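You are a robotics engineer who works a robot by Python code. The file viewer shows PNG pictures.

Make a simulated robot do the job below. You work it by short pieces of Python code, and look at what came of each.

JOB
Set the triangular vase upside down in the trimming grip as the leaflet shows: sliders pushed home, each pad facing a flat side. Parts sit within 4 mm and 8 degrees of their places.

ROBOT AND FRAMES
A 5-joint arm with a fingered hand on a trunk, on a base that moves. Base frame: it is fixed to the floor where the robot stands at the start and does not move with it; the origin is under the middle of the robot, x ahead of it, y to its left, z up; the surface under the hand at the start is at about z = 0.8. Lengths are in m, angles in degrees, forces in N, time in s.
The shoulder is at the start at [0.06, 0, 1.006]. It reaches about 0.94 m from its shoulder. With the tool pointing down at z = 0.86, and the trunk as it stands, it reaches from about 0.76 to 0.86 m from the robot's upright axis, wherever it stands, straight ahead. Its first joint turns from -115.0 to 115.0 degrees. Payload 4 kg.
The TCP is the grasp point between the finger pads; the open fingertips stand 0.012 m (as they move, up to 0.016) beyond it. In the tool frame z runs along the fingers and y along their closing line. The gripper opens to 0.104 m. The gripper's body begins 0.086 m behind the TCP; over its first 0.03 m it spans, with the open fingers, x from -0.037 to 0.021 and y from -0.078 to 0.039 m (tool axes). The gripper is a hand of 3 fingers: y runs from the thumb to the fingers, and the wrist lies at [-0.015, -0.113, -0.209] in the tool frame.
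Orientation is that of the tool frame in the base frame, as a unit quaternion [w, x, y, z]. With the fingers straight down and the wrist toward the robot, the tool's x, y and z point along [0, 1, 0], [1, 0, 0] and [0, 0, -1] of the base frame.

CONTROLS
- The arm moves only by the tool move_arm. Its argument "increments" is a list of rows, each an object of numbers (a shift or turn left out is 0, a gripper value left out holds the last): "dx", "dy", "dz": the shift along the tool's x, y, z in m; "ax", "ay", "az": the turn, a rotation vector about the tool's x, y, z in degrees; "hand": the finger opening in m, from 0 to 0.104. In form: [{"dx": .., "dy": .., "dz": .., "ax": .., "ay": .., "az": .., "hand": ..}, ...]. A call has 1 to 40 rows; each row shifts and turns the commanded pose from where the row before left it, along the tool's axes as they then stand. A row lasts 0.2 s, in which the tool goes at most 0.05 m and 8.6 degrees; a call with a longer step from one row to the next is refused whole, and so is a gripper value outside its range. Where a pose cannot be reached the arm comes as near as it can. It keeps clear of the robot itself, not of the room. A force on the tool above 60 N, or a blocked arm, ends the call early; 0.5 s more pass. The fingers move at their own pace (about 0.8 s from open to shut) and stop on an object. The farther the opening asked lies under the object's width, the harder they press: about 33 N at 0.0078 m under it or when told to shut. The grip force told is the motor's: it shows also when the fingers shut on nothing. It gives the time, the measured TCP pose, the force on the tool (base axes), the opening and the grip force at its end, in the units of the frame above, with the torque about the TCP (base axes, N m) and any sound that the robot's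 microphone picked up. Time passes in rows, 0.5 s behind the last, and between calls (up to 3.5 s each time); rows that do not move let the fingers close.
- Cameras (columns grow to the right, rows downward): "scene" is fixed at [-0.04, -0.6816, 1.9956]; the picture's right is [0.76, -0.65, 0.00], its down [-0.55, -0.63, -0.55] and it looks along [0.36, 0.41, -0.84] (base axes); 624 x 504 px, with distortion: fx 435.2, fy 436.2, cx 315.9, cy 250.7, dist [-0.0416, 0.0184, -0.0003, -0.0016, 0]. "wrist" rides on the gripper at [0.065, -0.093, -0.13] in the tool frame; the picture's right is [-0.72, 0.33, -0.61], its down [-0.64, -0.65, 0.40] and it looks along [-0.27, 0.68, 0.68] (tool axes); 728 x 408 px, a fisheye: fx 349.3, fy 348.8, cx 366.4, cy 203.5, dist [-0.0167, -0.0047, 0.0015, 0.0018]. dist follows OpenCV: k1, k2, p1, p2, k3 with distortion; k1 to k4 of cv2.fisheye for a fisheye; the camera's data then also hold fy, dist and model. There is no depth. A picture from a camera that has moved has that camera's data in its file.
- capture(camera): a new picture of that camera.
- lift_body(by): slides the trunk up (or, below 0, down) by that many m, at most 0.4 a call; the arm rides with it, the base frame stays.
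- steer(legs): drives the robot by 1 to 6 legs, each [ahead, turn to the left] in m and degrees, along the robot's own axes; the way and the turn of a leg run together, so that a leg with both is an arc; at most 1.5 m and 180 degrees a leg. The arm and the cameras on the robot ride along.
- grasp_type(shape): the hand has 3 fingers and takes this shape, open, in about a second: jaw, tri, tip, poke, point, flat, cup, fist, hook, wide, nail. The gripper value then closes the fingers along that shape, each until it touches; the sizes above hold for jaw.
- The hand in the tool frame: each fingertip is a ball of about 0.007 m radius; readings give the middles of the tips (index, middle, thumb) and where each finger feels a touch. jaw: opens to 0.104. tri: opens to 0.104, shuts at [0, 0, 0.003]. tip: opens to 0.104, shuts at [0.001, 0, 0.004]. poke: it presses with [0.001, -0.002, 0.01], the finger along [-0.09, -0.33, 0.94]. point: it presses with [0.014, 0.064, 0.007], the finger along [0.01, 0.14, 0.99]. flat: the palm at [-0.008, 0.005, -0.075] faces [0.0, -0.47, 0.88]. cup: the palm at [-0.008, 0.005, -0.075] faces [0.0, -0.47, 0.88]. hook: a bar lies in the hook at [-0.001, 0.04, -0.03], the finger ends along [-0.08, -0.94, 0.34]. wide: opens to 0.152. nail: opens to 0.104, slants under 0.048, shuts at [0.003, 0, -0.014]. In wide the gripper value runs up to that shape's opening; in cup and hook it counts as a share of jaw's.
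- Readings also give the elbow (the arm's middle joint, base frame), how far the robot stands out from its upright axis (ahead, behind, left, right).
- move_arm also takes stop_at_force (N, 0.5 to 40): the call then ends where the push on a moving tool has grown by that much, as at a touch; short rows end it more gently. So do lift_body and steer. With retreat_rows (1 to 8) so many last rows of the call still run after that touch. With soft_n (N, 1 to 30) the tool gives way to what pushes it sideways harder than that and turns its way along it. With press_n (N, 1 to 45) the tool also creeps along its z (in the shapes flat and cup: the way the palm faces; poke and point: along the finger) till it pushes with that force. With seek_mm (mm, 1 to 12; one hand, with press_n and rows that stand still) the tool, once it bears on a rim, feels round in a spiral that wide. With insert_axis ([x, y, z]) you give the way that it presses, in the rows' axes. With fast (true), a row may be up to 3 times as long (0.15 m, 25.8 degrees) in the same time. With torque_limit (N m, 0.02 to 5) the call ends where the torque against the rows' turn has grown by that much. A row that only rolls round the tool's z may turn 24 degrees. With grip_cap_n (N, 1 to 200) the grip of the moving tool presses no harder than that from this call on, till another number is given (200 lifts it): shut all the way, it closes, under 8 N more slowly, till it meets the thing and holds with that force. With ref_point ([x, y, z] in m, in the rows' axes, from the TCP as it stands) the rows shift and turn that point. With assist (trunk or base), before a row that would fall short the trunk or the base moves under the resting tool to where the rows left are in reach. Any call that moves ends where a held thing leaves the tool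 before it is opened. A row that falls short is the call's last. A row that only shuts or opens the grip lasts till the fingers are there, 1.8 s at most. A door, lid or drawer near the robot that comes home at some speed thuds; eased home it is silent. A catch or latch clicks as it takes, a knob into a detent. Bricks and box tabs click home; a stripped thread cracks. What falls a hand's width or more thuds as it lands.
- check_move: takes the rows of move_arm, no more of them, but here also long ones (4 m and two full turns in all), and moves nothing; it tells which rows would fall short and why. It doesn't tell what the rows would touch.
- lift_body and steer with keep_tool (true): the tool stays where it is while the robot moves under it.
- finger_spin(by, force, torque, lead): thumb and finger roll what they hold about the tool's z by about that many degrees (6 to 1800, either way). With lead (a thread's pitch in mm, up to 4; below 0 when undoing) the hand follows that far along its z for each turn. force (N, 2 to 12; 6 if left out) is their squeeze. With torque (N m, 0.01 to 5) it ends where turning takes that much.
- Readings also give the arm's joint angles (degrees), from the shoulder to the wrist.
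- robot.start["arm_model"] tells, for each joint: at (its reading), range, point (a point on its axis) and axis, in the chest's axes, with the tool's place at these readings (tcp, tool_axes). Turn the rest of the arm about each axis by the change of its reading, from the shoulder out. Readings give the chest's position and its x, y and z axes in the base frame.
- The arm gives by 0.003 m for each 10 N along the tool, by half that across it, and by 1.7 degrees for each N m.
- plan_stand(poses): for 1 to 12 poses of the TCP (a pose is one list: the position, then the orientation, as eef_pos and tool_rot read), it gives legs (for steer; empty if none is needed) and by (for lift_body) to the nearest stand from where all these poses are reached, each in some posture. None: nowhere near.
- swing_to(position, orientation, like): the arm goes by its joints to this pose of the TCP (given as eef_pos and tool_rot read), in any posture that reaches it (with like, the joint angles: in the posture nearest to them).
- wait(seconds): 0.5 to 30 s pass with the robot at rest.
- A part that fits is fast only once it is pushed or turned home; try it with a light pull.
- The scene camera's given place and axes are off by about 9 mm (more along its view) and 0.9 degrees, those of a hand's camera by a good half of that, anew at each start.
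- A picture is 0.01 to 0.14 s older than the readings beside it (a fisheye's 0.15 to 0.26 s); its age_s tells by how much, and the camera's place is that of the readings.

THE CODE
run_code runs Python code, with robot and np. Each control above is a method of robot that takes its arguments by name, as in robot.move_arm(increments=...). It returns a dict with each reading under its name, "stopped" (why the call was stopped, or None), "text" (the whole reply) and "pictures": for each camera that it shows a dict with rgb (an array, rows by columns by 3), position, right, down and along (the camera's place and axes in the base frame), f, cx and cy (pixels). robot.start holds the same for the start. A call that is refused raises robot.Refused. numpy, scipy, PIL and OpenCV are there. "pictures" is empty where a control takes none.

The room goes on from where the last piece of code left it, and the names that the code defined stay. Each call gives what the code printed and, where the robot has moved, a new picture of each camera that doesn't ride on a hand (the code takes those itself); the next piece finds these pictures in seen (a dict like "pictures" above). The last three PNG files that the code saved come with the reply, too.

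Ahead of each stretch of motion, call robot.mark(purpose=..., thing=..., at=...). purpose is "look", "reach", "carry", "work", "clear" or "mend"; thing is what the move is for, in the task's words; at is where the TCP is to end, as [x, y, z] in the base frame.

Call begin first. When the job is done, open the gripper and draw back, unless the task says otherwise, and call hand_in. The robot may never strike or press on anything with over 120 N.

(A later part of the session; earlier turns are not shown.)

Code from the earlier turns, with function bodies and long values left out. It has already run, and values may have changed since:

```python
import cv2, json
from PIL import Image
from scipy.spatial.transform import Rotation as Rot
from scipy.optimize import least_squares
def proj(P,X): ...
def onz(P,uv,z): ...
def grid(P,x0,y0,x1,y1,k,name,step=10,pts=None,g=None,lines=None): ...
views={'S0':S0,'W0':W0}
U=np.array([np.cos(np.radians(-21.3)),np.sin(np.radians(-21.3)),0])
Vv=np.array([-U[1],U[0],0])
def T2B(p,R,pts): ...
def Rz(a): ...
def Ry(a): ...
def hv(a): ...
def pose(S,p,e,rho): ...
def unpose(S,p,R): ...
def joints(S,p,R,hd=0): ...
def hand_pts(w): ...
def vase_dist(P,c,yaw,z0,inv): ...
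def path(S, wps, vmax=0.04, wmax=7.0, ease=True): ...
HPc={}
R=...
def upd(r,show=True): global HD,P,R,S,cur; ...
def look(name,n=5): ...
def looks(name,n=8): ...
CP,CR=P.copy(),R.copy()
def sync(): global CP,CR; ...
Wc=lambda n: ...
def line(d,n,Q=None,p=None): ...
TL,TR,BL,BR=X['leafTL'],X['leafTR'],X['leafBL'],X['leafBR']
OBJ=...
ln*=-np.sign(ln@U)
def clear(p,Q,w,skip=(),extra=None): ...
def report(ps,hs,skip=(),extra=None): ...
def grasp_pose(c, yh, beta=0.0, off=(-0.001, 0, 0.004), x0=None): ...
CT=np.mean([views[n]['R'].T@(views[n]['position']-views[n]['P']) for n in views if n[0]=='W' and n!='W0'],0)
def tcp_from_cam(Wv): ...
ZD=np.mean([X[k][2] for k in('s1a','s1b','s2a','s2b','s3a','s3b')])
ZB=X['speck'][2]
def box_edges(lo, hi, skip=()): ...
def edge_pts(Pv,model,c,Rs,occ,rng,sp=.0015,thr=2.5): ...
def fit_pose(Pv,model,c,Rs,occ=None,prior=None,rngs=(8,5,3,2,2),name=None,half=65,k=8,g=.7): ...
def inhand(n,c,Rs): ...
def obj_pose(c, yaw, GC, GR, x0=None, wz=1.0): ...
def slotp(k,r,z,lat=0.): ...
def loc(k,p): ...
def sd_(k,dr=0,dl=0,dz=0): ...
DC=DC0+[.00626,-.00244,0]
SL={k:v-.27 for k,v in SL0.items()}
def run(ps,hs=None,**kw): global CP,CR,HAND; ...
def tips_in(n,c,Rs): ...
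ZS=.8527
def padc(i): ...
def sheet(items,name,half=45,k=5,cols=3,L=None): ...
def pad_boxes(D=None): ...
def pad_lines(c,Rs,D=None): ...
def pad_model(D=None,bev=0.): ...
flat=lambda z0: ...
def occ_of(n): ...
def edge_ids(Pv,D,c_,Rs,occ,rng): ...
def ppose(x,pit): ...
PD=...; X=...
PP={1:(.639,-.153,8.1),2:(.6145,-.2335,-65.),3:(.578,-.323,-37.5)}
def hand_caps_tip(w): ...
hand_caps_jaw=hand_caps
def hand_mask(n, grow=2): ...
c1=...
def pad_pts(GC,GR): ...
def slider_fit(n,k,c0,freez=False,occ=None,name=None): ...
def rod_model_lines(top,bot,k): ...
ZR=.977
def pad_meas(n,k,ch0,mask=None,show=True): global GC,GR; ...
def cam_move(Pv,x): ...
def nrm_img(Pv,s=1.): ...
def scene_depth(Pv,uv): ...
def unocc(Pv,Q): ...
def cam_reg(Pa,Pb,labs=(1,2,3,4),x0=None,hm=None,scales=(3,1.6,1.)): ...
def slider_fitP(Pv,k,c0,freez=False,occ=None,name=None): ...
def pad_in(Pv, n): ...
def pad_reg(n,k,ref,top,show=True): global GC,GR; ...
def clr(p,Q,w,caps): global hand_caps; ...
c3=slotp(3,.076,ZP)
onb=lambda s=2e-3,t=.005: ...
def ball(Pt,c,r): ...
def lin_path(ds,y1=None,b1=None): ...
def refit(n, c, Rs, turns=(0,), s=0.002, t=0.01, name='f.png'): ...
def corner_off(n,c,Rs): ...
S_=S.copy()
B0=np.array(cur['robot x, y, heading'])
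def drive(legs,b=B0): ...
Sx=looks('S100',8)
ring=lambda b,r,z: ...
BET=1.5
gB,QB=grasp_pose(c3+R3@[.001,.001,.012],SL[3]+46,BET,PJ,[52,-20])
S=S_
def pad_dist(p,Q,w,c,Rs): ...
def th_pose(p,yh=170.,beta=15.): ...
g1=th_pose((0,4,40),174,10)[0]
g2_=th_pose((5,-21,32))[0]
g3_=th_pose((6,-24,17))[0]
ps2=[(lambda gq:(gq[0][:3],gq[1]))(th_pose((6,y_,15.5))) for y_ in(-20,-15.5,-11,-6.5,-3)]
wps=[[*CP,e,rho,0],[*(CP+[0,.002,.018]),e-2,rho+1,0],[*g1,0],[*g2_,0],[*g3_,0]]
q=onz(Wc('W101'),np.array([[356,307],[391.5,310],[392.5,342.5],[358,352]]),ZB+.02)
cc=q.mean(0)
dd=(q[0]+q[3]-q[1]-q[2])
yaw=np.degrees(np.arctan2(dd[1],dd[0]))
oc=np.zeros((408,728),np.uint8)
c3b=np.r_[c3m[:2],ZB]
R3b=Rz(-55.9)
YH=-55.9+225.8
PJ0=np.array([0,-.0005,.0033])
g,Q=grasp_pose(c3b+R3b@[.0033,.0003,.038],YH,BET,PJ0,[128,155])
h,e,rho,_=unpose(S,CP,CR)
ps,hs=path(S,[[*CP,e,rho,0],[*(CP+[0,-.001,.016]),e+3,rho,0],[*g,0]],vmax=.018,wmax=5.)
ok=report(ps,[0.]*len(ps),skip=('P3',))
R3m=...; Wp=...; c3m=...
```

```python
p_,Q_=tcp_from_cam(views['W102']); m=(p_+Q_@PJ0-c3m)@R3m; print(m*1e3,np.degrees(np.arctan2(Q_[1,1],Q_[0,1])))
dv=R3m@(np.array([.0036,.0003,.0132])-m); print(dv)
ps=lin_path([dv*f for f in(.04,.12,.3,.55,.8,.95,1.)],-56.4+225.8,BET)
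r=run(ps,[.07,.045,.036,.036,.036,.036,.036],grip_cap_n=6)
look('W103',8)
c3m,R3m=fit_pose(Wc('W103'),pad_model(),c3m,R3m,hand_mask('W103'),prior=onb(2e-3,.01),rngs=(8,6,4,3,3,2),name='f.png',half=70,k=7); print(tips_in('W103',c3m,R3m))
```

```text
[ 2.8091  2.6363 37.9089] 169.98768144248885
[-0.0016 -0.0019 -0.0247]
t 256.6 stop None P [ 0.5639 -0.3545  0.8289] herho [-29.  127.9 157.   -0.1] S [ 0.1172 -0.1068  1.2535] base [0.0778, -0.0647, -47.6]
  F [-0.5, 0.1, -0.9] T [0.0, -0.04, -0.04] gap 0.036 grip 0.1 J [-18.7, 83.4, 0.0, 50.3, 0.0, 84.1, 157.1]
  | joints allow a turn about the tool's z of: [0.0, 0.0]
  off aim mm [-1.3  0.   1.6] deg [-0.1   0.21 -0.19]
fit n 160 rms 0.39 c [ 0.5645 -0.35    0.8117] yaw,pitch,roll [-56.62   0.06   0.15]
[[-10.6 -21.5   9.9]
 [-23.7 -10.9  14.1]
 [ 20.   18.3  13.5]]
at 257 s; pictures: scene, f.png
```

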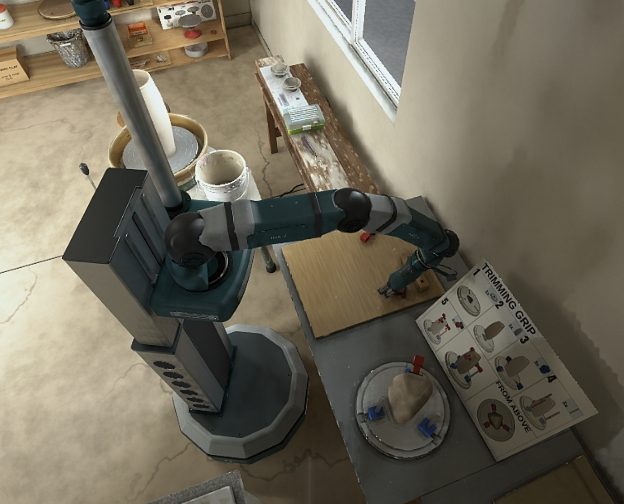

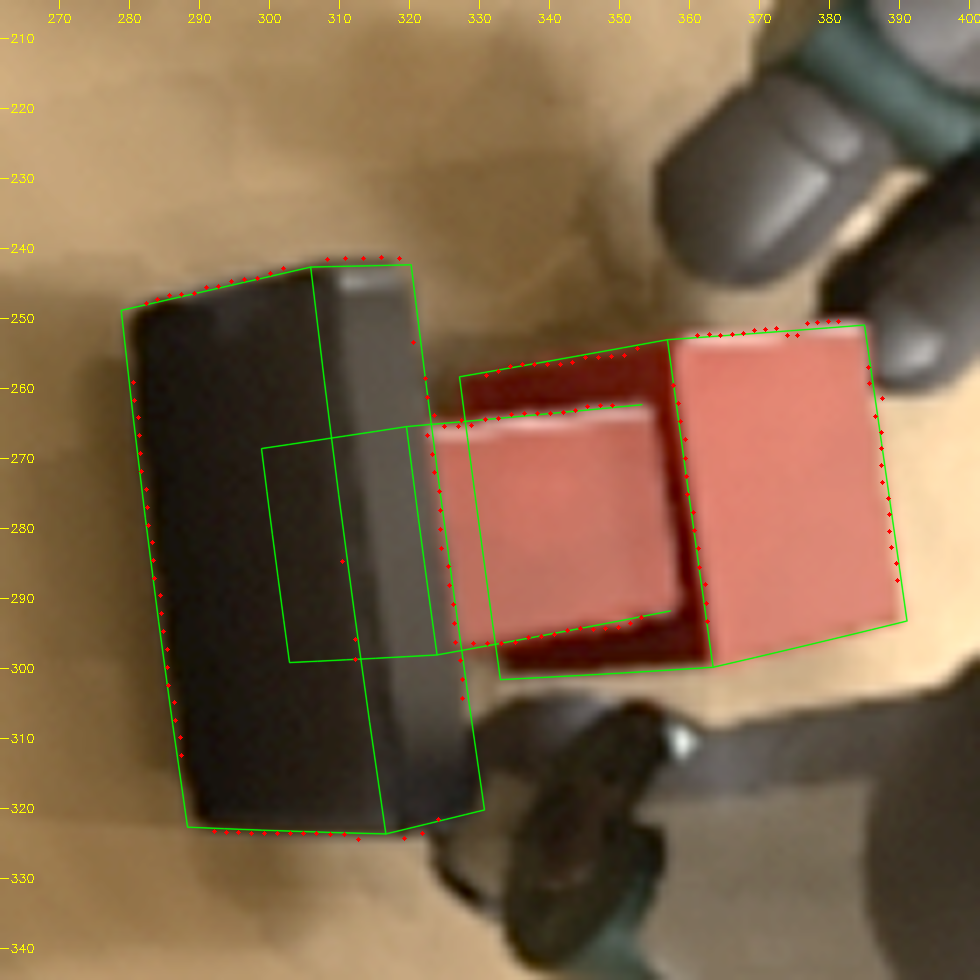

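```python
ps=lin_path([R3m@np.array([.0008,-.0006,0])])
r=run(ps+ps,[.032,0.],grip_cap_n=6)
look('W104',8)
c3m,R3m=fit_pose(Wc('W104'),pad_model(),c3m,R3m,hand_mask('W104'),prior=onb(2e-3,.1),rngs=(8,6,4,3,3,2),name='f.png',half=70,k=7); print(tips_in('W104',c3m,R3m),views['W104']['tips'])
```

```text
t 258.1 stop None P [ 0.5651 -0.3555  0.8275] herho [-29.  127.9 157.   -0.1] S [ 0.1172 -0.1068  1.2535] base [0.0778, -0.0647, -47.6]
  F [-0.7, 0.3, -0.1] T [0.0, 0.03, -0.01] gap 0.0225 grip 4.0 J [-18.6, 83.7, 0.0, 49.6, 0.0, 84.4, 157.1]
  | touch: [[0.0032, 0.0119, 0.0041], [-0.0074, 0.0152, 0.0033], [0.0001, -0.0132, 0.0034]]
  | joints allow a turn about the tool's z of: [0.0, 0.0]
  off aim mm [-0.   0.   0.3] deg [-0.2   0.23 -0.19]
fit n 134 rms 0.36 c [ 0.5666 -0.3503  0.8125] yaw,pitch,roll [-59.23  -3.16   0.18]
[[ -3.3 -17.    8.7]
 [-17.6  -8.5  13.7]
 [ 16.8  13.7  11.5]] [[ 0.0066  0.0166  0.0046]
 [-0.0105  0.0198  0.0044]
 [ 0.0006 -0.0197  0.0029]]
at 258 s; pictures: scene, f.png
```

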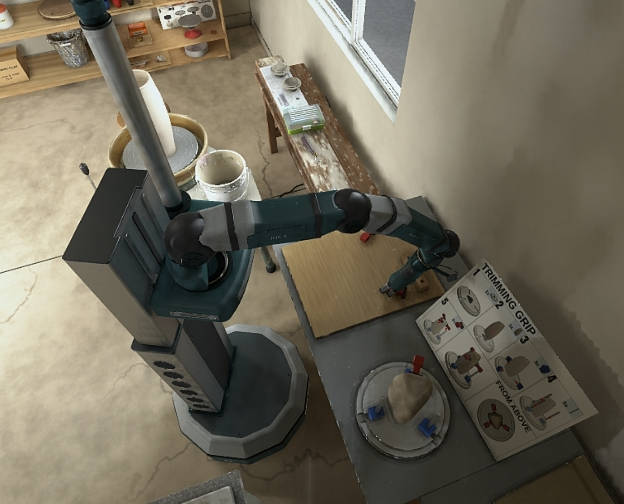

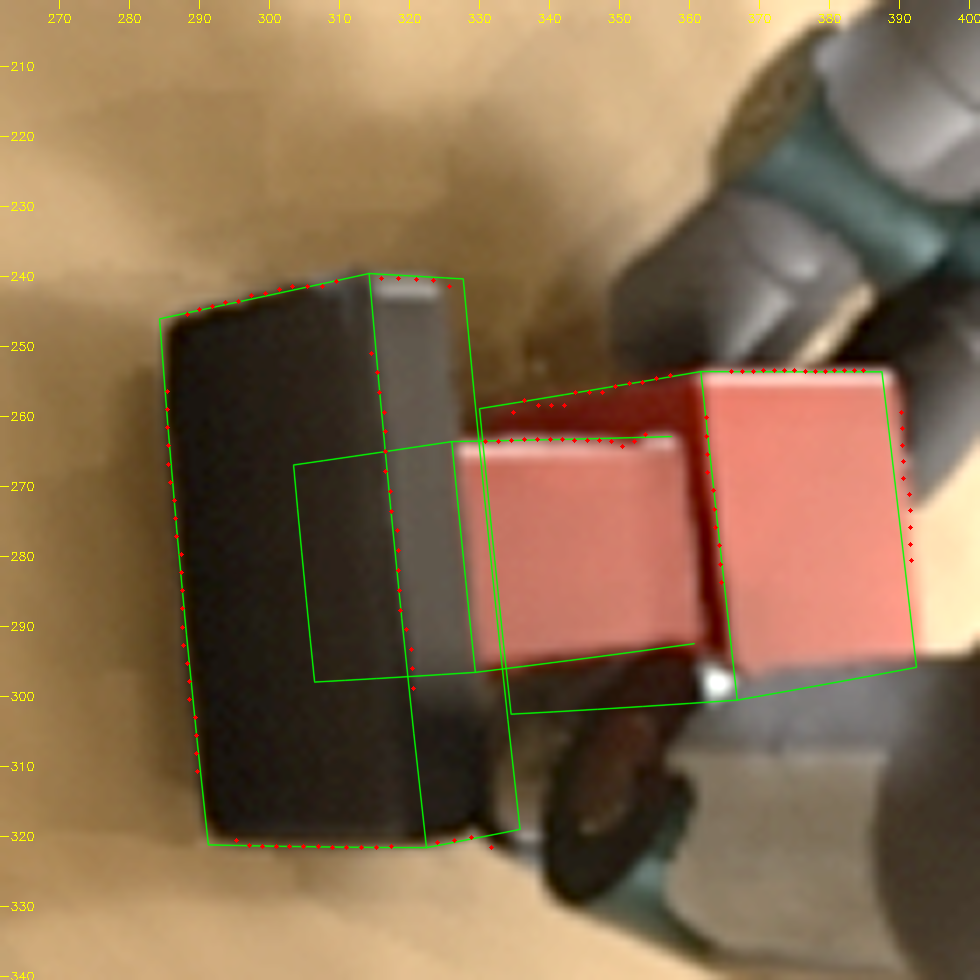

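```python
PD2=dict(PD); PD2.update(pw=.017,p0=0.,p1=.020,x1=.0405,rr=.002); keys2=list(PD2.keys())
def pad_model_v(o,D=None,keep=None):
    D=PD2 if D is None else D; B=pad_boxes(D); E=box_edges(*B[0])
    for e_ in box_edges(*B[1]):
        if abs(e_[0][0]-e_[1][0])<1e-9: continue
        E.append(e_)
    rr=D['rr']; lo,hi=np.array(B[2][0])+rr,np.array(B[2][1])-rr; ids=[]
    for j,(a_,b_,ns) in enumerate(box_edges(lo,hi)):
        v=o-(a_+b_)/2; n_=np.cross(b_-a_,v); n_/=np.linalg.norm(n_); n_*=np.sign(n_@(ns[0]+ns[1]))
        good=min(n_@ns[0],n_@ns[1])>-1e-6
        if (j in keep) if keep is not None else good: E.append((a_+rr*n_,b_+rr*n_,[v/np.linalg.norm(v)])); ids.append(j)
    B[2]=(lo-rr*.5,hi+rr*.5); return (E,B),ids
def fit_pad(n,c,Rs,occ=None,prior=None,rngs=(5,3,2,2),name='f.png',Pv=None):
    import io,contextlib
    Pv=Wc(n) if Pv is None else Pv; occ=hand_mask(n) if occ is None else occ
    with contextlib.redirect_stdout(io.StringIO()): c,Rs=fit_pose(Pv,pad_model_v(Rs.T@(Pv['position']-c))[0],c,Rs,occ,prior=prior,rngs=rngs[:-1])
    return fit_pose(Pv,pad_model_v(Rs.T@(Pv['position']-c))[0],c,Rs,occ,prior=prior,rngs=rngs[-1:],name=name,half=70,k=7)
Z0={}
for it in [('W24',1),('W21',1),('W42',1),('W60',2),('W69',2),('W69',3)]: Z0[it]=(np.r_[X[it][:2]*1e-3,ZB],X[it][2],occ_of(it[0]))
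none=np.zeros((408,728),bool)
Z0['W78',1]=(c1.copy(),8.3,none); Z0['W78',2]=(np.array([.6163,-.2354,.811]),-65.2,hand_mask('W78'))
Z0['W87',3]=(np.array([.5794,-.3241,.8117]),-38.3,none); Z0['W88',3]=(np.array([.5777,-.3235,.8117]),-39.5,hand_mask('W88'))
Z0['W93',3]=(np.array([.578,-.3405,.8095]),-70,none); Z0['W94',3]=(np.array([.5738,-.3404,.8114]),-69.7,none)
Z0['W101',3]=(np.array([.5654,-.3493,.8123]),-55.9,oc>0); Z0['W102',3]=(np.array([.5645,-.3499,.8112]),-56.8,none); Z0['W103',3]=(np.array([.5645,-.35,.8117]),-56.6,hand_mask('W103'))
its=list(Z0); WCs={n:Wc(n) for n,_ in its}; XX={it:np.r_[Z0[it][0]*1e3,Z0[it][1]] for it in its}
def eids(Pv,model,c_,Rs,occ,rng):
    E,B=model; out=[]
    for j,e_ in enumerate(E):
        r_=edge_pts(Pv,([e_],B),c_,Rs,occ,rng)
        if len(r_)==0: continue
        Q,uv,nn=r_; t=(Q-e_[0])@(e_[1]-e_[0])/np.sum((e_[1]-e_[0])**2); out+=[(j,t_,u_,n_) for t_,u_,n_ in zip(t,uv,nn)]
    return [np.array(z) for z in zip(*out)]
pit=0.
for rng in(3,2,1.5):
    OB={};KP={};OO={}
    for it in its:
        c_,Rs=XX[it][:3]*1e-3,Rz(XX[it][3])@Ry(pit); OO[it]=Rs.T@(WCs[it[0]]['position']-c_); m_,KP[it]=pad_model_v(OO[it]); OB[it]=eids(WCs[it[0]],m_,c_,Rs,Z0[it][2],rng)
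    def f(z):
        D=dict(zip(keys2,z[:11]*1e-3)); out=[]
        for m,it in enumerate(its):
            E=pad_model_v(OO[it],D,KP[it])[0][0]; A=np.array([e_[0] for e_ in E]); B_=np.array([e_[1] for e_ in E]); x=z[12+4*m:16+4*m]
            j,t,u_,n_=OB[it]; Q=A[j]+(B_[j]-A[j])*t[:,None]; out.append(((proj(WCs[it[0]],T2B(x[:3]*1e-3,Rz(x[3])@Ry(z[11]),Q))-u_)*n_).sum(1)); out.append([(x[2]-ZB*1e3)*.45]*1)
        return np.r_[np.concatenate(out),z[11]*2,(z[0]-11)*20]
    so=least_squares(f,np.r_[np.array([PD2[k_] for k_ in keys2])*1e3,pit,np.concatenate([XX[it] for it in its])],loss='cauchy',f_scale=.5,max_nfev=15)
    PD2=dict(zip(keys2,so.x[:11]*1e-3)); pit=so.x[11]; XX={it:so.x[12+4*m:16+4*m] for m,it in enumerate(its)}
    print({k_:round(float(v)*1e3,2) for k_,v in PD2.items()},round(pit,2),np.sqrt(np.mean(so.fun**2)))
for it in its: print(it,XX[it].round(1))
c3m,R3m=fit_pad('W104',np.array([.5660,-.3503,.8117]),Rz(-59.2)); print(tips_in('W104',c3m,R3m))
```

```text
{'a': 10.99, 'H': 20.24, 'n': 6.97, 'n0': 2.74, 'n1': 18.06, 'x0': 32.64, 'x1': 40.96, 'pw': 17.06, 'p0': 0.08, 'p1': 19.95, 'rr': 1.5} -0.17 0.6334038073970961
{'a': 10.99, 'H': 20.27, 'n': 6.97, 'n0': 2.75, 'n1': 18.15, 'x0': 32.64, 'x1': 40.98, 'pw': 17.09, 'p0': 0.08, 'p1': 20.09, 'rr': 1.65} -0.19 0.4606661423897418
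{'a': 10.98, 'H': 20.27, 'n': 6.96, 'n0': 2.73, 'n1': 18.19, 'x0': 32.6, 'x1': 41.01, 'pw': 17.1, 'p0': 0.07, 'p1': 20.13, 'rr': 1.76} -0.16 0.4012089557800823
('W24', 1) [ 640.4 -152.9  809.7    8.1]
('W21', 1) [ 643.6 -153.7  808.3    8.2]
('W42', 1) [ 636.3 -152.6  808.9    7.8]
('W60', 2) [ 613.8 -232.7  810.9  -65. ]
('W69', 2) [ 614.4 -232.8  810.2  -64.3]
('W69', 3) [ 577.2 -323.7  811.   -38. ]
('W78', 1) [ 640.8 -153.1  810.6    8. ]
('W78', 2) [ 617.4 -236.   810.2  -65. ]
('W87', 3) [ 579.1 -323.7  810.8  -37.9]
('W88', 3) [ 577.7 -323.5  811.4  -39.8]
('W93', 3) [ 577.7 -340.2  808.4  -70.2]
('W94', 3) [ 574.  -340.8  811.4  -70. ]
('W101', 3) [ 565.5 -349.1  811.5  -56.2]
('W102', 3) [ 564.4 -349.6  810.6  -56.7]
('W103', 3) [ 564.1 -349.6  810.9  -56.4]
fit n 126 rms 0.26 c [ 0.5655 -0.3485  0.812 ] yaw,pitch,roll [-59.32   0.26   0.18]
[[ -1.7 -16.9   9.1]
 [-16.3  -8.4  13.1]
 [ 18.2  13.8  13. ]]
at 258 s; pictures: f.png
```

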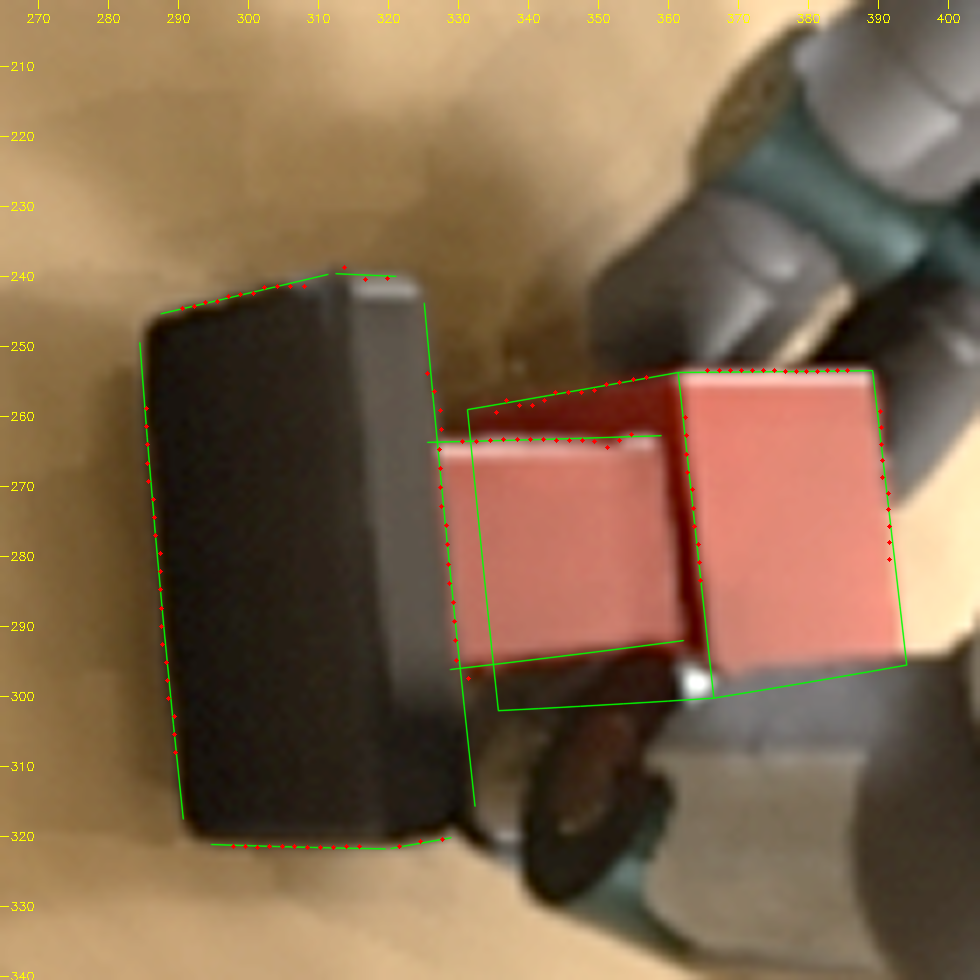

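```python
GC,GR=inhand('W104',c3m,R3m)
robot.mark(purpose='carry',thing='second pad',at=[float(x) for x in gB[:3]])
r=run(line([-.002,.002,.013],3))
look('W105',8)
p_,Q_=tcp_from_cam(views['W105']); cp,Rp=fit_pad('W105',p_+Q_@GC,Q_@GR,rngs=(8,5,3,2,2)); print(tips_in('W105',cp,Rp)); GC,GR=inhand('W105',cp,Rp); print(GC)
for legs in([[.10,-85]],[[.09,-80]],[[.06,-70]],[[0,-75]],[[0,-75],[.075,0]]):
    b=drive(legs); S=np.r_[b[:2]+.06*hv(b[2])[:2],S_[2]]; g,Q,err=obj_pose(c3,SL[3]+180,GC,GR,[52,-20]); print(legs,g.round(3),err.round(1),clr(g[:3],Q,.024,hand_caps_jaw)[0],joints(S,g[:3],Q,b[2])[0].round())
S=S_; g,Q,err=obj_pose(c3,SL[3]+180,GC,GR,[52,-20]); print('here',g.round(3),err.round(1),clr(g[:3],Q,.024,hand_caps_jaw)[0])
```

```text
t 259.2 stop None P [ 0.5615 -0.3522  0.839 ] herho [-28.9 127.8 156.9  -0. ] S [ 0.1173 -0.1068  1.2535] base [0.0778, -0.0647, -47.6]
  F [-0.8, -0.4, 0.8] T [0.02, 0.03, -0.01] gap 0.0225 grip 4.5 J [-18.7, 80.9, 0.0, 53.3, 0.0, 83.5, 157.2]
  | touch: [[0.0029, 0.0114, 0.0047], [-0.0067, 0.0151, 0.0039], [-0.0005, -0.0142, 0.0024]]
  | joints allow a turn about the tool's z of: [0.0, 0.0]
  off aim mm [-1.6  1.3 -1.2] deg [-0.13  0.12 -0.13]
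fit n 127 rms 0.31 c [ 0.5635 -0.3443  0.8237] yaw,pitch,roll [-59.23   0.38   1.67]
[[ -0.5 -15.6  10.3]
 [-16.6  -8.7  13.4]
 [ 18.2  13.9  13. ]]
[-0.0011  0.0024  0.0162]
[[0.1, -85]] [  0.329  -0.682   0.979  51.805 -22.801] [-0.8  1.3 -1.1] 5.4 [-74.  41. 111. -11. -23.]
[[0.09, -80]] [  0.33   -0.682   0.979  51.832 -23.503] [-1.   1.7 -1.4] 5.2 [-68.  41. 111. -11. -24.]
[[0.06, -70]] [  0.33   -0.681   0.979  51.92  -25.14 ] [-1.4  2.7 -2.2] 4.6 [-56.  42. 109.  -9. -25.]
[[0, -75]] [  0.33   -0.681   0.979  52.007 -26.333] [-1.7  3.3 -2.7] 4.3 [-59.  48.  95.  -2. -26.]
[[0, -75], [0.075, 0]] [  0.329  -0.682   0.979  51.775 -21.618] [-0.5  0.7 -0.6] 5.9 [-65.  45. 104.  -6. -22.]
here [  0.331  -0.681   0.978  52.557 -31.23 ] [-2.4  6.3 -4.8] 3.4
at 259 s; pictures: scene, f.png
```

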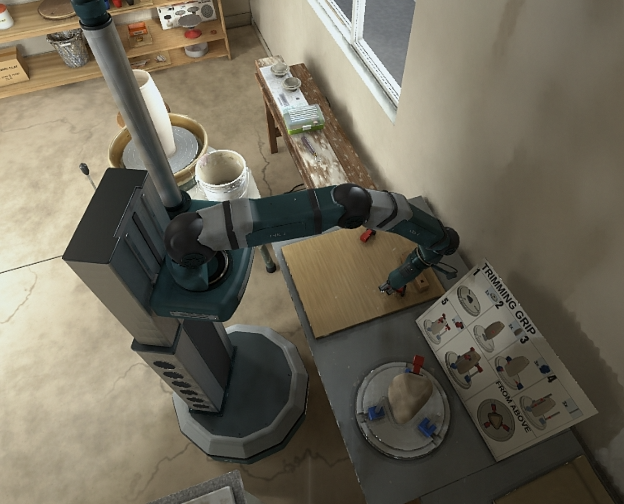

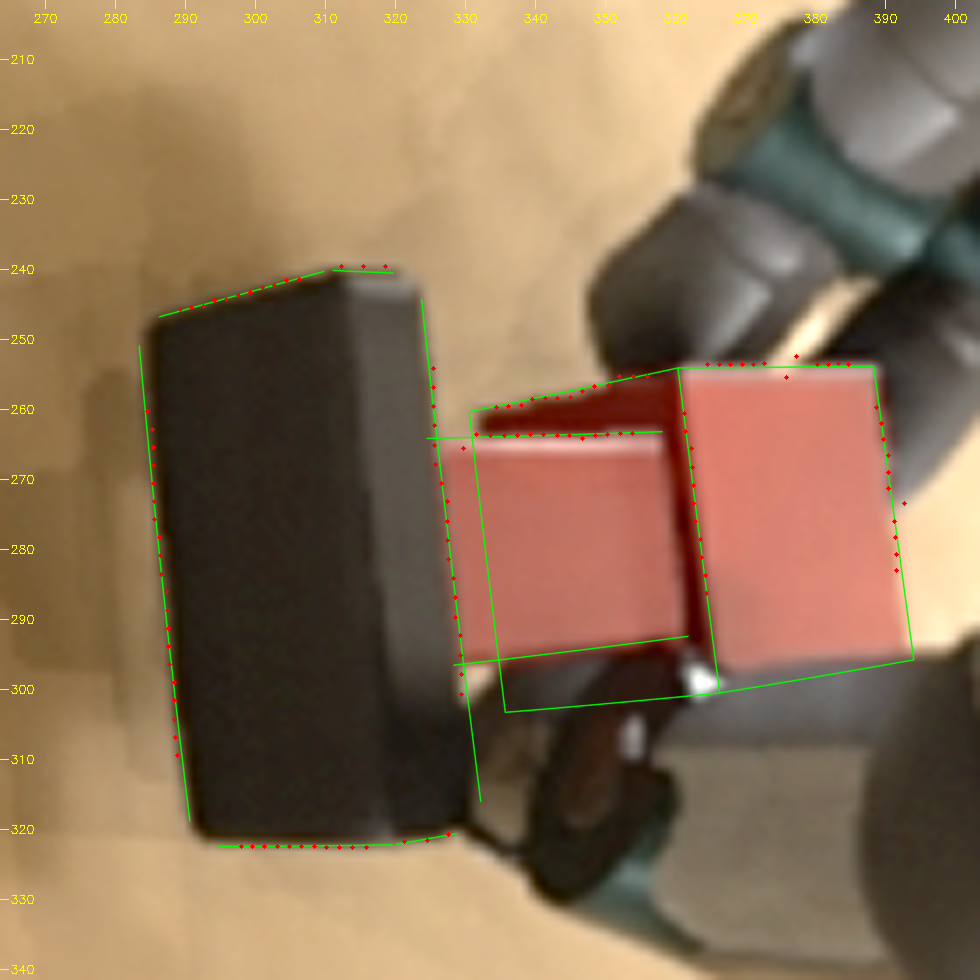

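```python
print(views['W105']['tips'])
for px in[(272,243),(318,372),(364,503)]:
    q=onz(Sx,np.array([px],float),.8005)[0]; print('table edge u,v',round(q@U,3),round(q@Vv,3))
q=onz(Sx,np.array([[191,410],[221,414],[235,346]],float),.2); print('column foot',((q[:,:2]-B0[:2])@Rz(B0[2])[:2,:2]).round(3))
h,e,rho,_=unpose(S,CP,CR)
wps=[[*CP,e,rho,0],[*(CP+[-.015,.006,.03]),e-4,rho-4,0],[.50,-.365,.94,105,115,0],[.46,-.41,1.0,90,72,0]]
ps,hs=path(S,wps,vmax=.035,wmax=6.5)
ok=report(ps,[.024]*len(ps),skip=('P3','floor'),extra=pad_pts(GC,GR))
print([round(float((q+Q@CT-BL)@ln),3) for q,Q in ps],[round(float((q+Q@CT)@Vv),3) for q,Q in ps])
```

```text
[[ 0.0064  0.0143  0.0039]
 [-0.0105  0.0198  0.0044]
 [ 0.0006 -0.0202  0.0028]]
table edge u,v 0.358 0.188
table edge u,v 0.35 -0.278
table edge u,v 0.342 -0.62
column foot [[-0.177 -0.122]
 [-0.053 -0.124]
 [-0.057  0.164]]
15 [('leaf', 15), ('leaf', 33), ('leaf', 52), ('leaf', 68), ('leaf', 82), ('leaf', 93), ('leaf', 105), ('leaf', 118), ('leaf', 124), ('Q1', 123), ('Q1', 114), ('Q1', 107), ('Q1', 101), ('Q1', 98), ('Q1', 96)]
J min [-19.  35.  58.  34.  72.] max [ -1.  78. 111.  81. 156.]
every row is in reach
[0.018, 0.043, 0.066, 0.084, 0.098, 0.11, 0.122, 0.135, 0.149, 0.162, 0.175, 0.187, 0.198, 0.206, 0.209] [-0.201, -0.201, -0.204, -0.207, -0.21, -0.213, -0.214, -0.216, -0.217, -0.219, -0.221, -0.223, -0.225, -0.227, -0.228]
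at 259 s; pictures: scene
```

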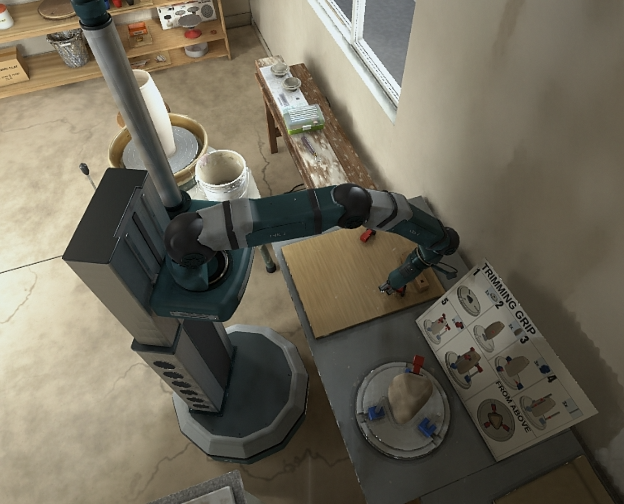

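```python
r=run(ps)
look('W106',8)
p_,Q_=tcp_from_cam(views['W106']); cp,Rp=fit_pad('W106',p_+Q_@GC,Q_@GR,rngs=(8,5,3,2,2)); print(tips_in('W106',cp,Rp)); GC2,GR2=inhand('W106',cp,Rp); print(GC2,np.degrees(Rot.from_matrix(GR.T@GR2).as_rotvec()),views['W106']['tips'])
```

```text
t 262.5 stop None P [ 0.4591 -0.4102  1.0002] herho [-46.4  90.1  72.2   0. ] S [ 0.1171 -0.1068  1.2535] base [0.0778, -0.0647, -47.6]
  F [0.1, 0.3, -0.4] T [0.0, -0.03, -0.01] gap 0.0202 grip 6.0 J [-1.3, 34.7, 0.0, 111.8, 0.0, 33.6, 72.4]
  | touch: [[0.0025, 0.0108, 0.0044], [-0.007, 0.0152, 0.0022], [0.0003, -0.0142, 0.003]]
  | joints allow a turn about the tool's z of: [0.0, 0.0]
  off aim mm [-0.9 -0.2  0.2] deg [ 0.06  0.02 -0.27]
fit n 128 rms 0.26 c [ 0.4614 -0.3988  0.9858] yaw,pitch,roll [  2.52 -29.06  24.22]
[[  0.3 -16.   11.3]
 [-15.9  -7.2  13.8]
 [ 17.1  12.7  13.7]]
[-0.0023  0.0026  0.0171] [ 1.5126  2.4211 -0.6094] [[ 0.0064  0.0143  0.0039]
 [-0.0118  0.0182  0.0044]
 [ 0.0001 -0.0185  0.0031]]
at 263 s; pictures: scene, f.png
```

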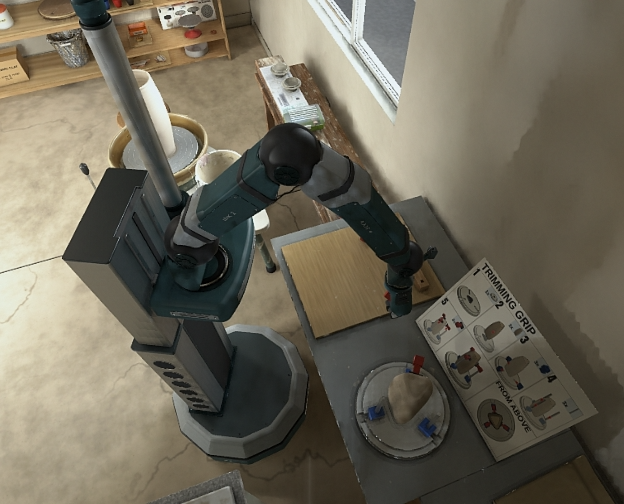

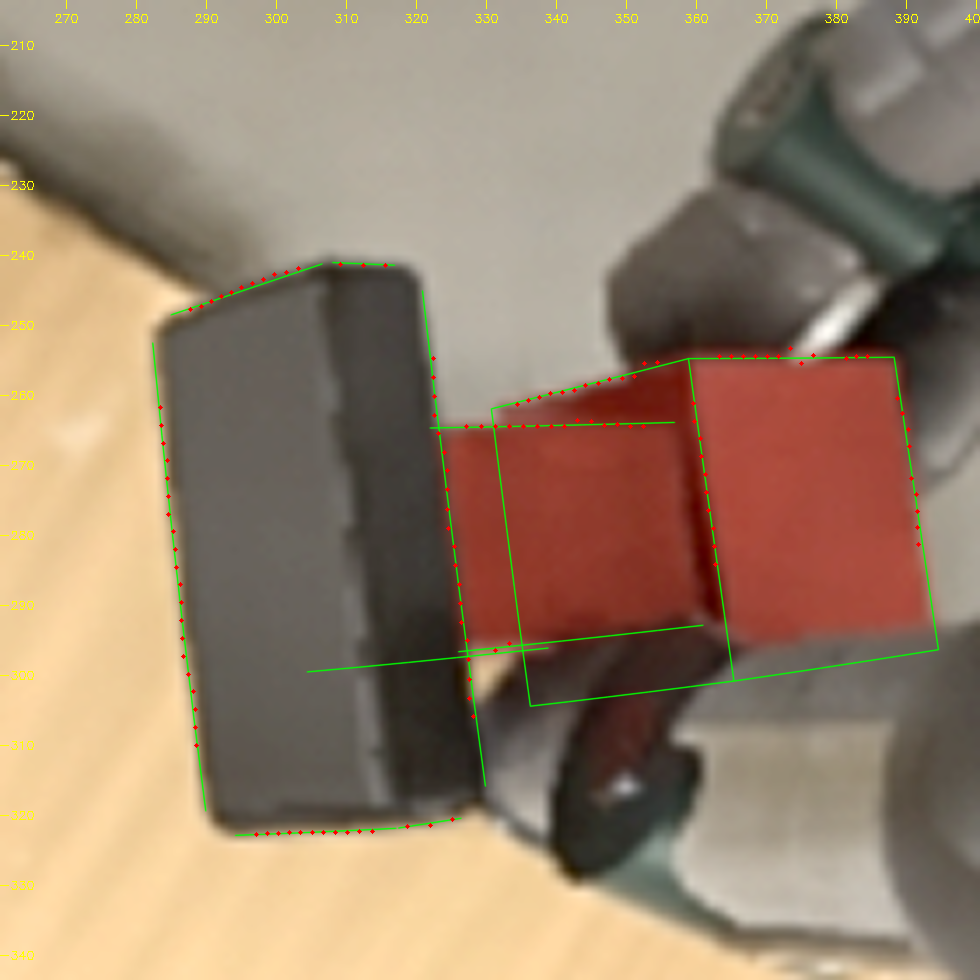

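```python
GC,GR=GC2,GR2
for legs in([[.01,-60],[.07,-20]],[[0,-75],[.08,0]],[[0,-85],[.09,0]],[[0,-95],[.10,0]]):
    b=drive(legs); S=np.r_[b[:2]+.06*hv(b[2])[:2],S_[2]]; g,Q,err=obj_pose(c3,SL[3]+180,GC,GR,[52,-20])
    print(legs,'u,v',round(b[:2]@U[:2],3),round(b[:2]@Vv[:2],3),g.round(3),err.round(1),clr(g[:3],Q,.021,hand_caps_jaw),joints(S,g[:3],Q,b[2])[0].round(),'J1 now',joints(S,CP,pose(S,CP,90,85)[0],b[2])[0].round())
S=S_
```

```text
[[0.01, -60], [0.07, -20]] u,v 0.094 -0.109 [  0.33   -0.681   0.979  53.049 -20.793] [-1.6  2.4 -2. ] (np.float64(6.9), array([ 0.   , -0.029, -0.05 ])) [-70.  44. 104.  -5. -21.] J1 now [-97.  39. 103.  38.  85.]
[[0, -75], [0.08, 0]] u,v 0.08 -0.11 [  0.33   -0.681   0.979  53.019 -20.279] [-1.4  2.2 -1.8] (np.float64(7.0), array([ 0.   , -0.029, -0.05 ])) [-66.  44. 103.  -5. -20.] J1 now [-92.  40. 101.  39.  85.]
[[0, -85], [0.09, 0]] u,v 0.063 -0.116 [  0.33   -0.681   0.98   52.959 -19.001] [-1.   1.5 -1.3] (np.float64(7.6), array([ 0.   , -0.029, -0.05 ])) [-77.  47.  98.  -2. -19.] J1 now [-103.   43.   95.   42.   85.]
[[0, -95], [0.1, 0]] u,v 0.044 -0.117 [  0.33   -0.681   0.98   52.929 -18.067] [-0.7  1.  -0.9] (np.float64(8.0), array([ 0.   , -0.029, -0.05 ])) [-88.  49.  92.   1. -18.] J1 now [-113.   47.   87.   46.   85.]
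at 263 s; pictures: none, as the robot has not moved
```

```python
P0_,R0_=P.copy(),R.copy()
r=upd(robot.steer(legs=[[0,-85],[.08,0]],keep_tool=True))
print((P-P0_)*1e3,np.degrees(Rot.from_matrix(R@R0_.T).as_rotvec()))
Wp=look('W107',8); Image.fromarray(Wp['rgb']).resize((1456,816),Image.LANCZOS).save('a.png')
p_,Q_=tcp_from_cam(views['W107']); cp,Rp=fit_pad('W107',p_+Q_@GC,Q_@GR,rngs=(8,5,3,2,2)); print(tips_in('W107',cp,Rp)); GC2,GR2=inhand('W107',cp,Rp); print(GC2,np.degrees(Rot.from_matrix(GR.T@GR2).as_rotvec()))
```

```text
t 276.6 stop None P [ 0.4604 -0.4096  1.0001] herho [-30.7  89.9  87.5   0. ] S [-0.0142 -0.1695  1.2525] base [0.0249, -0.123, -131.0]
  F [0.5, 1.0, 0.2] T [0.03, 0.02, 0.02] gap 0.0207 grip 5.9 J [-100.1, 42.2, 0.0, 96.9, 0.0, 40.7, 87.6]
  | touch: [[0.003, 0.0109, 0.005], [-0.0073, 0.0148, 0.0037], [0.0, -0.014, 0.0034]]
[ 1.3  0.6 -0.1] [-0.0621 -0.0969  0.3426]
fit n 125 rms 0.31 c [ 0.4629 -0.3991  0.9866] yaw,pitch,roll [  2.87 -28.47  27.09]
[[ -0.1 -15.7  11.7]
 [-16.7  -7.1  14.4]
 [ 18.1  12.4  13.2]]
[-0.0022  0.0021  0.0166] [ 2.9508  0.6739 -0.2609]
at 277 s; pictures: scene, a.png, f.png
```

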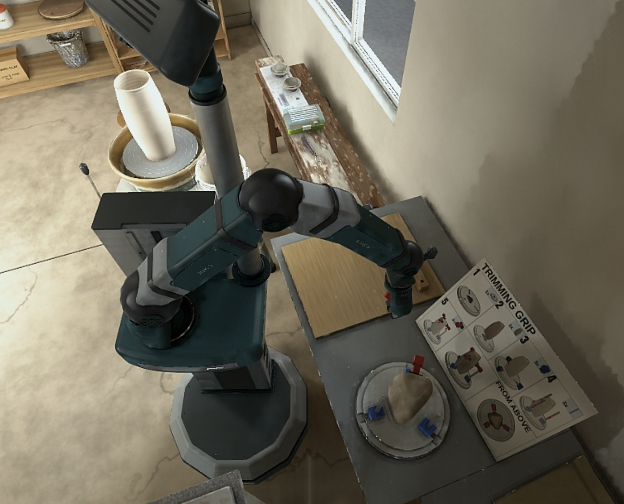

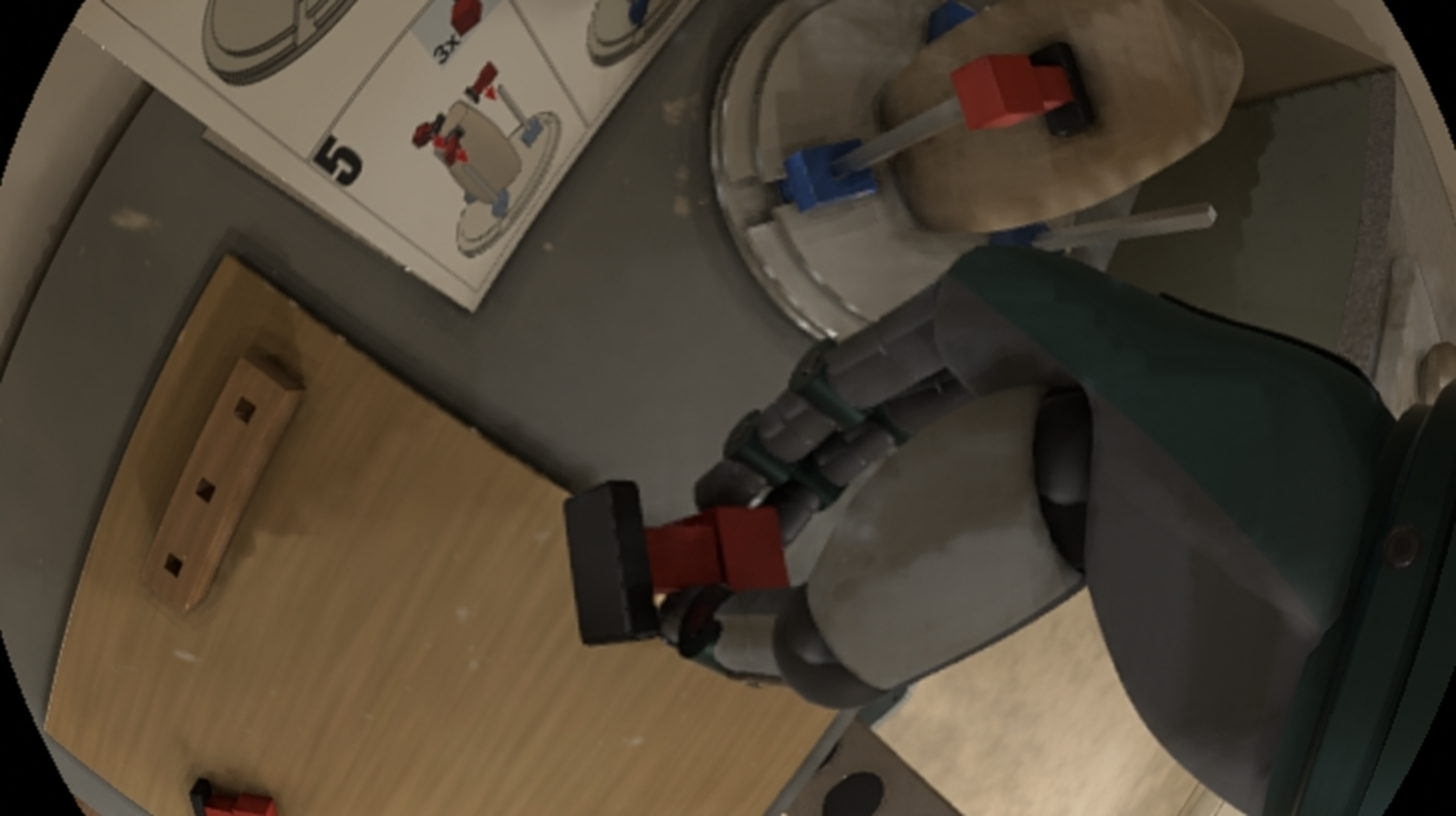

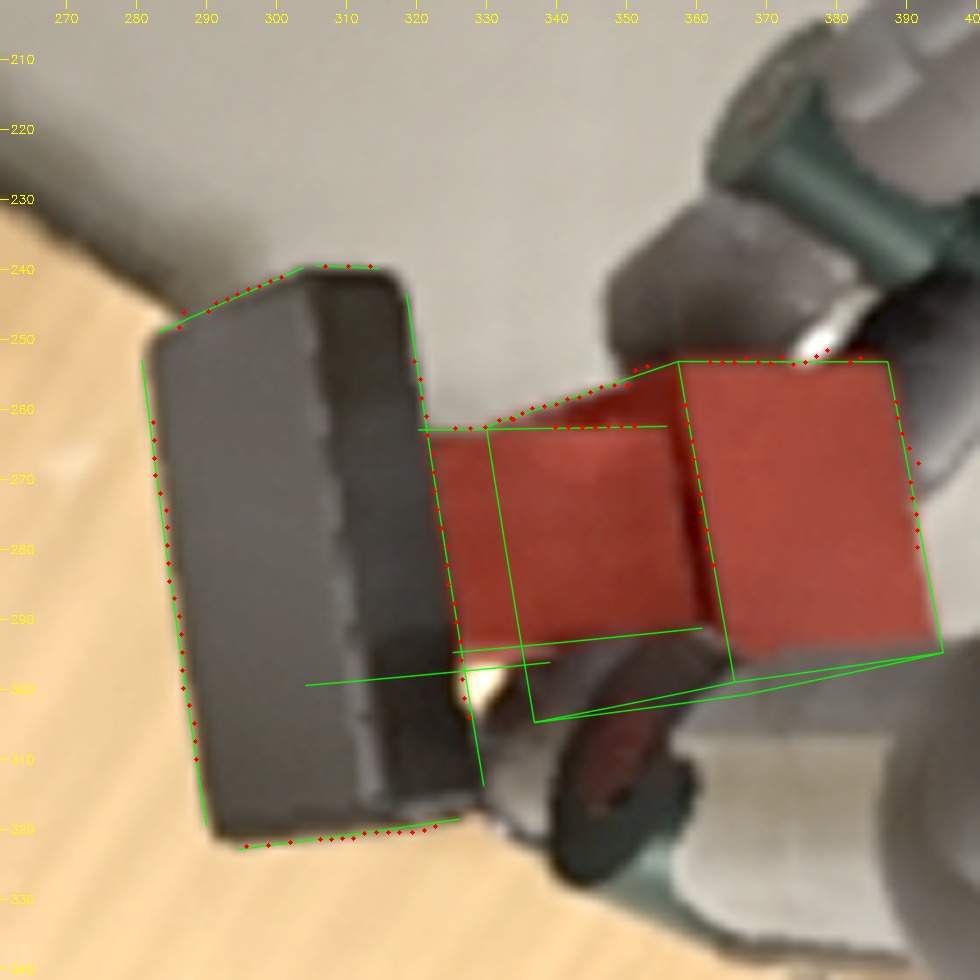

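```python
GC,GR=GC2,GR2; sync()
for wz in(1,2,4):
    g,Q,err=obj_pose(c3,SL[3]+180,GC,GR,[52,-20],wz=wz); print(wz,g.round(3),err.round(1),Rot.from_matrix(Q@GR).as_euler('ZYX',degrees=True).round(1),clr(g[:3],Q,.021,hand_caps_jaw),loc(3,g[:3]+Q@CT).round(3))
g,Q,err=obj_pose(c3,SL[3]+180,GC,GR,[52,-20],wz=1.3)
# what the wrist camera would see from some hovers
def seen_from(p,Q,pt):
    o=p+Q@CT; t=np.linspace(.03,.97,120); q=pt+np.outer(t,o-pt); dv=vase_dist(q,DC,91.8,ZD,True).min()
    l=(q-(p+Q@GC))@(Q@GR); dp=np.min([np.linalg.norm(np.maximum(np.maximum(np.array(lo)-l,l-np.array(hi)),0),axis=1) for lo,hi in pad_boxes()]); 
    HP,HR=hand_pts(.021); H_=T2B(p,Q,HP[:-6]); dh=(np.linalg.norm(H_[:,None]-q[None,:90],axis=2)-HR[:-6,None]).min()
    return [round(x*1e3) for x in(dv,dp,dh)]
for dr,dl,gap in[(0,0,.065),(0,0,.055),(0,0,.03),(0,-.025,.03),(0,-.028,.015),(.01,-.028,.02),(.02,0,.04),(0,.03,.03),(0,0,.004)]:
    p=g[:3]+sd_(3,dr,dl,gap+.0138); Qx=pose(S,p,*g[3:])[0]
    print(dr,dl,gap,'top',seen_from(p,Qx,slotp(3,.076,ZR)),'z.93',seen_from(p,Qx,slotp(3,.076,.93)),'slider',seen_from(p,Qx,slotp(3,.09,ZS)))
```

```text
1 [  0.33   -0.681   0.979  51.914 -18.442] [-2.4  3.6 -3.1] [88.8  2.4  3.6] (np.float64(6.7), array([ 0.   , -0.029, -0.05 ])) [[-0.058 -0.002  1.095]]
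2 [  0.33   -0.681   0.979  52.17  -20.817] [-3.1  4.9 -1. ] [90.9  3.   4.9] (np.float64(6.4), array([ 0.   , -0.029, -0.05 ])) [[-0.059 -0.004  1.094]]
4 [  0.33   -0.681   0.979  52.28  -21.676] [-3.3  5.4 -0.3] [91.7  3.1  5.5] (np.float64(6.4), array([ 0.   , -0.029, -0.05 ])) [[-0.059 -0.004  1.093]]
0 0 0.065 top [18, 3, 25] z.93 [2, 18, 40] slider [-9, 30, 51]
0 0 0.055 top [16, 0, 21] z.93 [0, 15, 37] slider [-11, 28, 49]
0 0 0.03 top [11, 0, 11] z.93 [-5, 7, 29] slider [-16, 22, 44]
0 -0.025 0.03 top [11, 0, 21] z.93 [-5, 7, 37] slider [-16, 23, 48]
0 -0.028 0.015 top [8, 3, 14] z.93 [-8, 2, 34] slider [-19, 19, 45]
0.01 -0.028 0.02 top [12, 1, 24] z.93 [-4, 10, 40] slider [-15, 25, 50]
0.02 0 0.04 top [18, 4, 27] z.93 [4, 22, 43] slider [-6, 33, 53]
0 0.03 0.03 top [11, 8, 13] z.93 [-5, 10, 30] slider [-16, 23, 44]
0 0 0.004 top [5, 0, 3] z.93 [-10, 0, 19] slider [-22, 16, 37]
at 277 s; pictures: none, as the robot has not moved
```

```python
gF,QF,err=obj_pose(c3,SL[3]+180,GC,GR,[52,-20],wz=1.3)
hov=gF.copy(); hov[:3]+=sd_(3,.004,.024,.0138+.036)
h,e,rho,_=unpose(S,CP,CR)
wps=[[*CP,e,rho,0],[.44,-.50,1.05,76,50,0],[.40,-.62,1.072,60,5,0],[*(hov[:3]+[.010,.0,.025]),hov[3]+1,hov[4]+3,0],[*hov,0]]
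ps,hs=path(S,wps,vmax=.035,wmax=7)
ok=report(ps,[.021]*len(ps),skip=('P3','floor'),extra=pad_pts(GC,GR))
if ok and min(clear(q,Q,.021,('P3','floor'),pad_pts(GC,GR))[1] for q,Q in ps)>=8:
    r=run(ps)
    Wp=look('W108',12); Image.fromarray(Wp['rgb']).resize((1456,816),Image.LANCZOS).save('a.png')
    p_,Q_=tcp_from_cam(views['W108']); cp,Rp=fit_pad('W108',p_+Q_@GC,Q_@GR,rngs=(8,5,3,2,2)); print(tips_in('W108',cp,Rp)); GC2,GR2=inhand('W108',cp,Rp); print(GC2,np.degrees(Rot.from_matrix(GR.T@GR2).as_rotvec()),loc(3,cp))
    Sx=looks('S108',24); grid(Sx,385,365,475,455,10,'b.png',g=.8)
```

```text
16 [('Q1', 95), ('Q1', 88), ('Q1', 77), ('Q1', 71), ('Q1', 68), ('Q1', 64), ('Q1', 61), ('Q1', 60), ('Q1', 59), ('vase', 57), ('vase', 46), ('vase', 43), ('vase', 35), ('vase', 26), ('vase', 17), ('vase', 15)]
J min [-100.   36.   93.    3.  -20.] max [-76.  42.  97.  40.  85.]
every row is in reach
t 280.2 stop None P [ 0.3515 -0.6856  1.0292] herho [-54.9  52.1 -19.7   0.1] S [-0.0144 -0.1698  1.2525] base [0.025, -0.1229, -131.0]
  F [-0.3, 0.1, -1.3] T [-0.03, -0.02, -0.01] gap 0.0207 grip 6.2 J [-76.0, 42.2, 0.0, 96.3, 0.0, 3.5, -19.5]
  | touch: [[0.0038, 0.0106, 0.0048], [-0.0069, 0.0147, 0.0022], [-0.0001, -0.014, 0.0024]]
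  | joints allow a turn about the tool's z of: [0.0, 0.0]
  off aim mm [-2.6 -1.1  0.4] deg [ 0.03  0.02 -0.09]
fit n 127 rms 0.29 c [ 0.3509 -0.6932  1.0138] yaw,pitch,roll [91.23  2.98  3.96]
[[  0.  -15.8  11.8]
 [-16.5  -7.1  14.5]
 [ 18.2  12.4  13.5]]
[-0.0023  0.0023  0.0168] [-0.2364  0.3913 -0.0859] [[0.0832 0.0229 1.0138]]
at 280 s; pictures: scene, a.png, f.png, b.png
```

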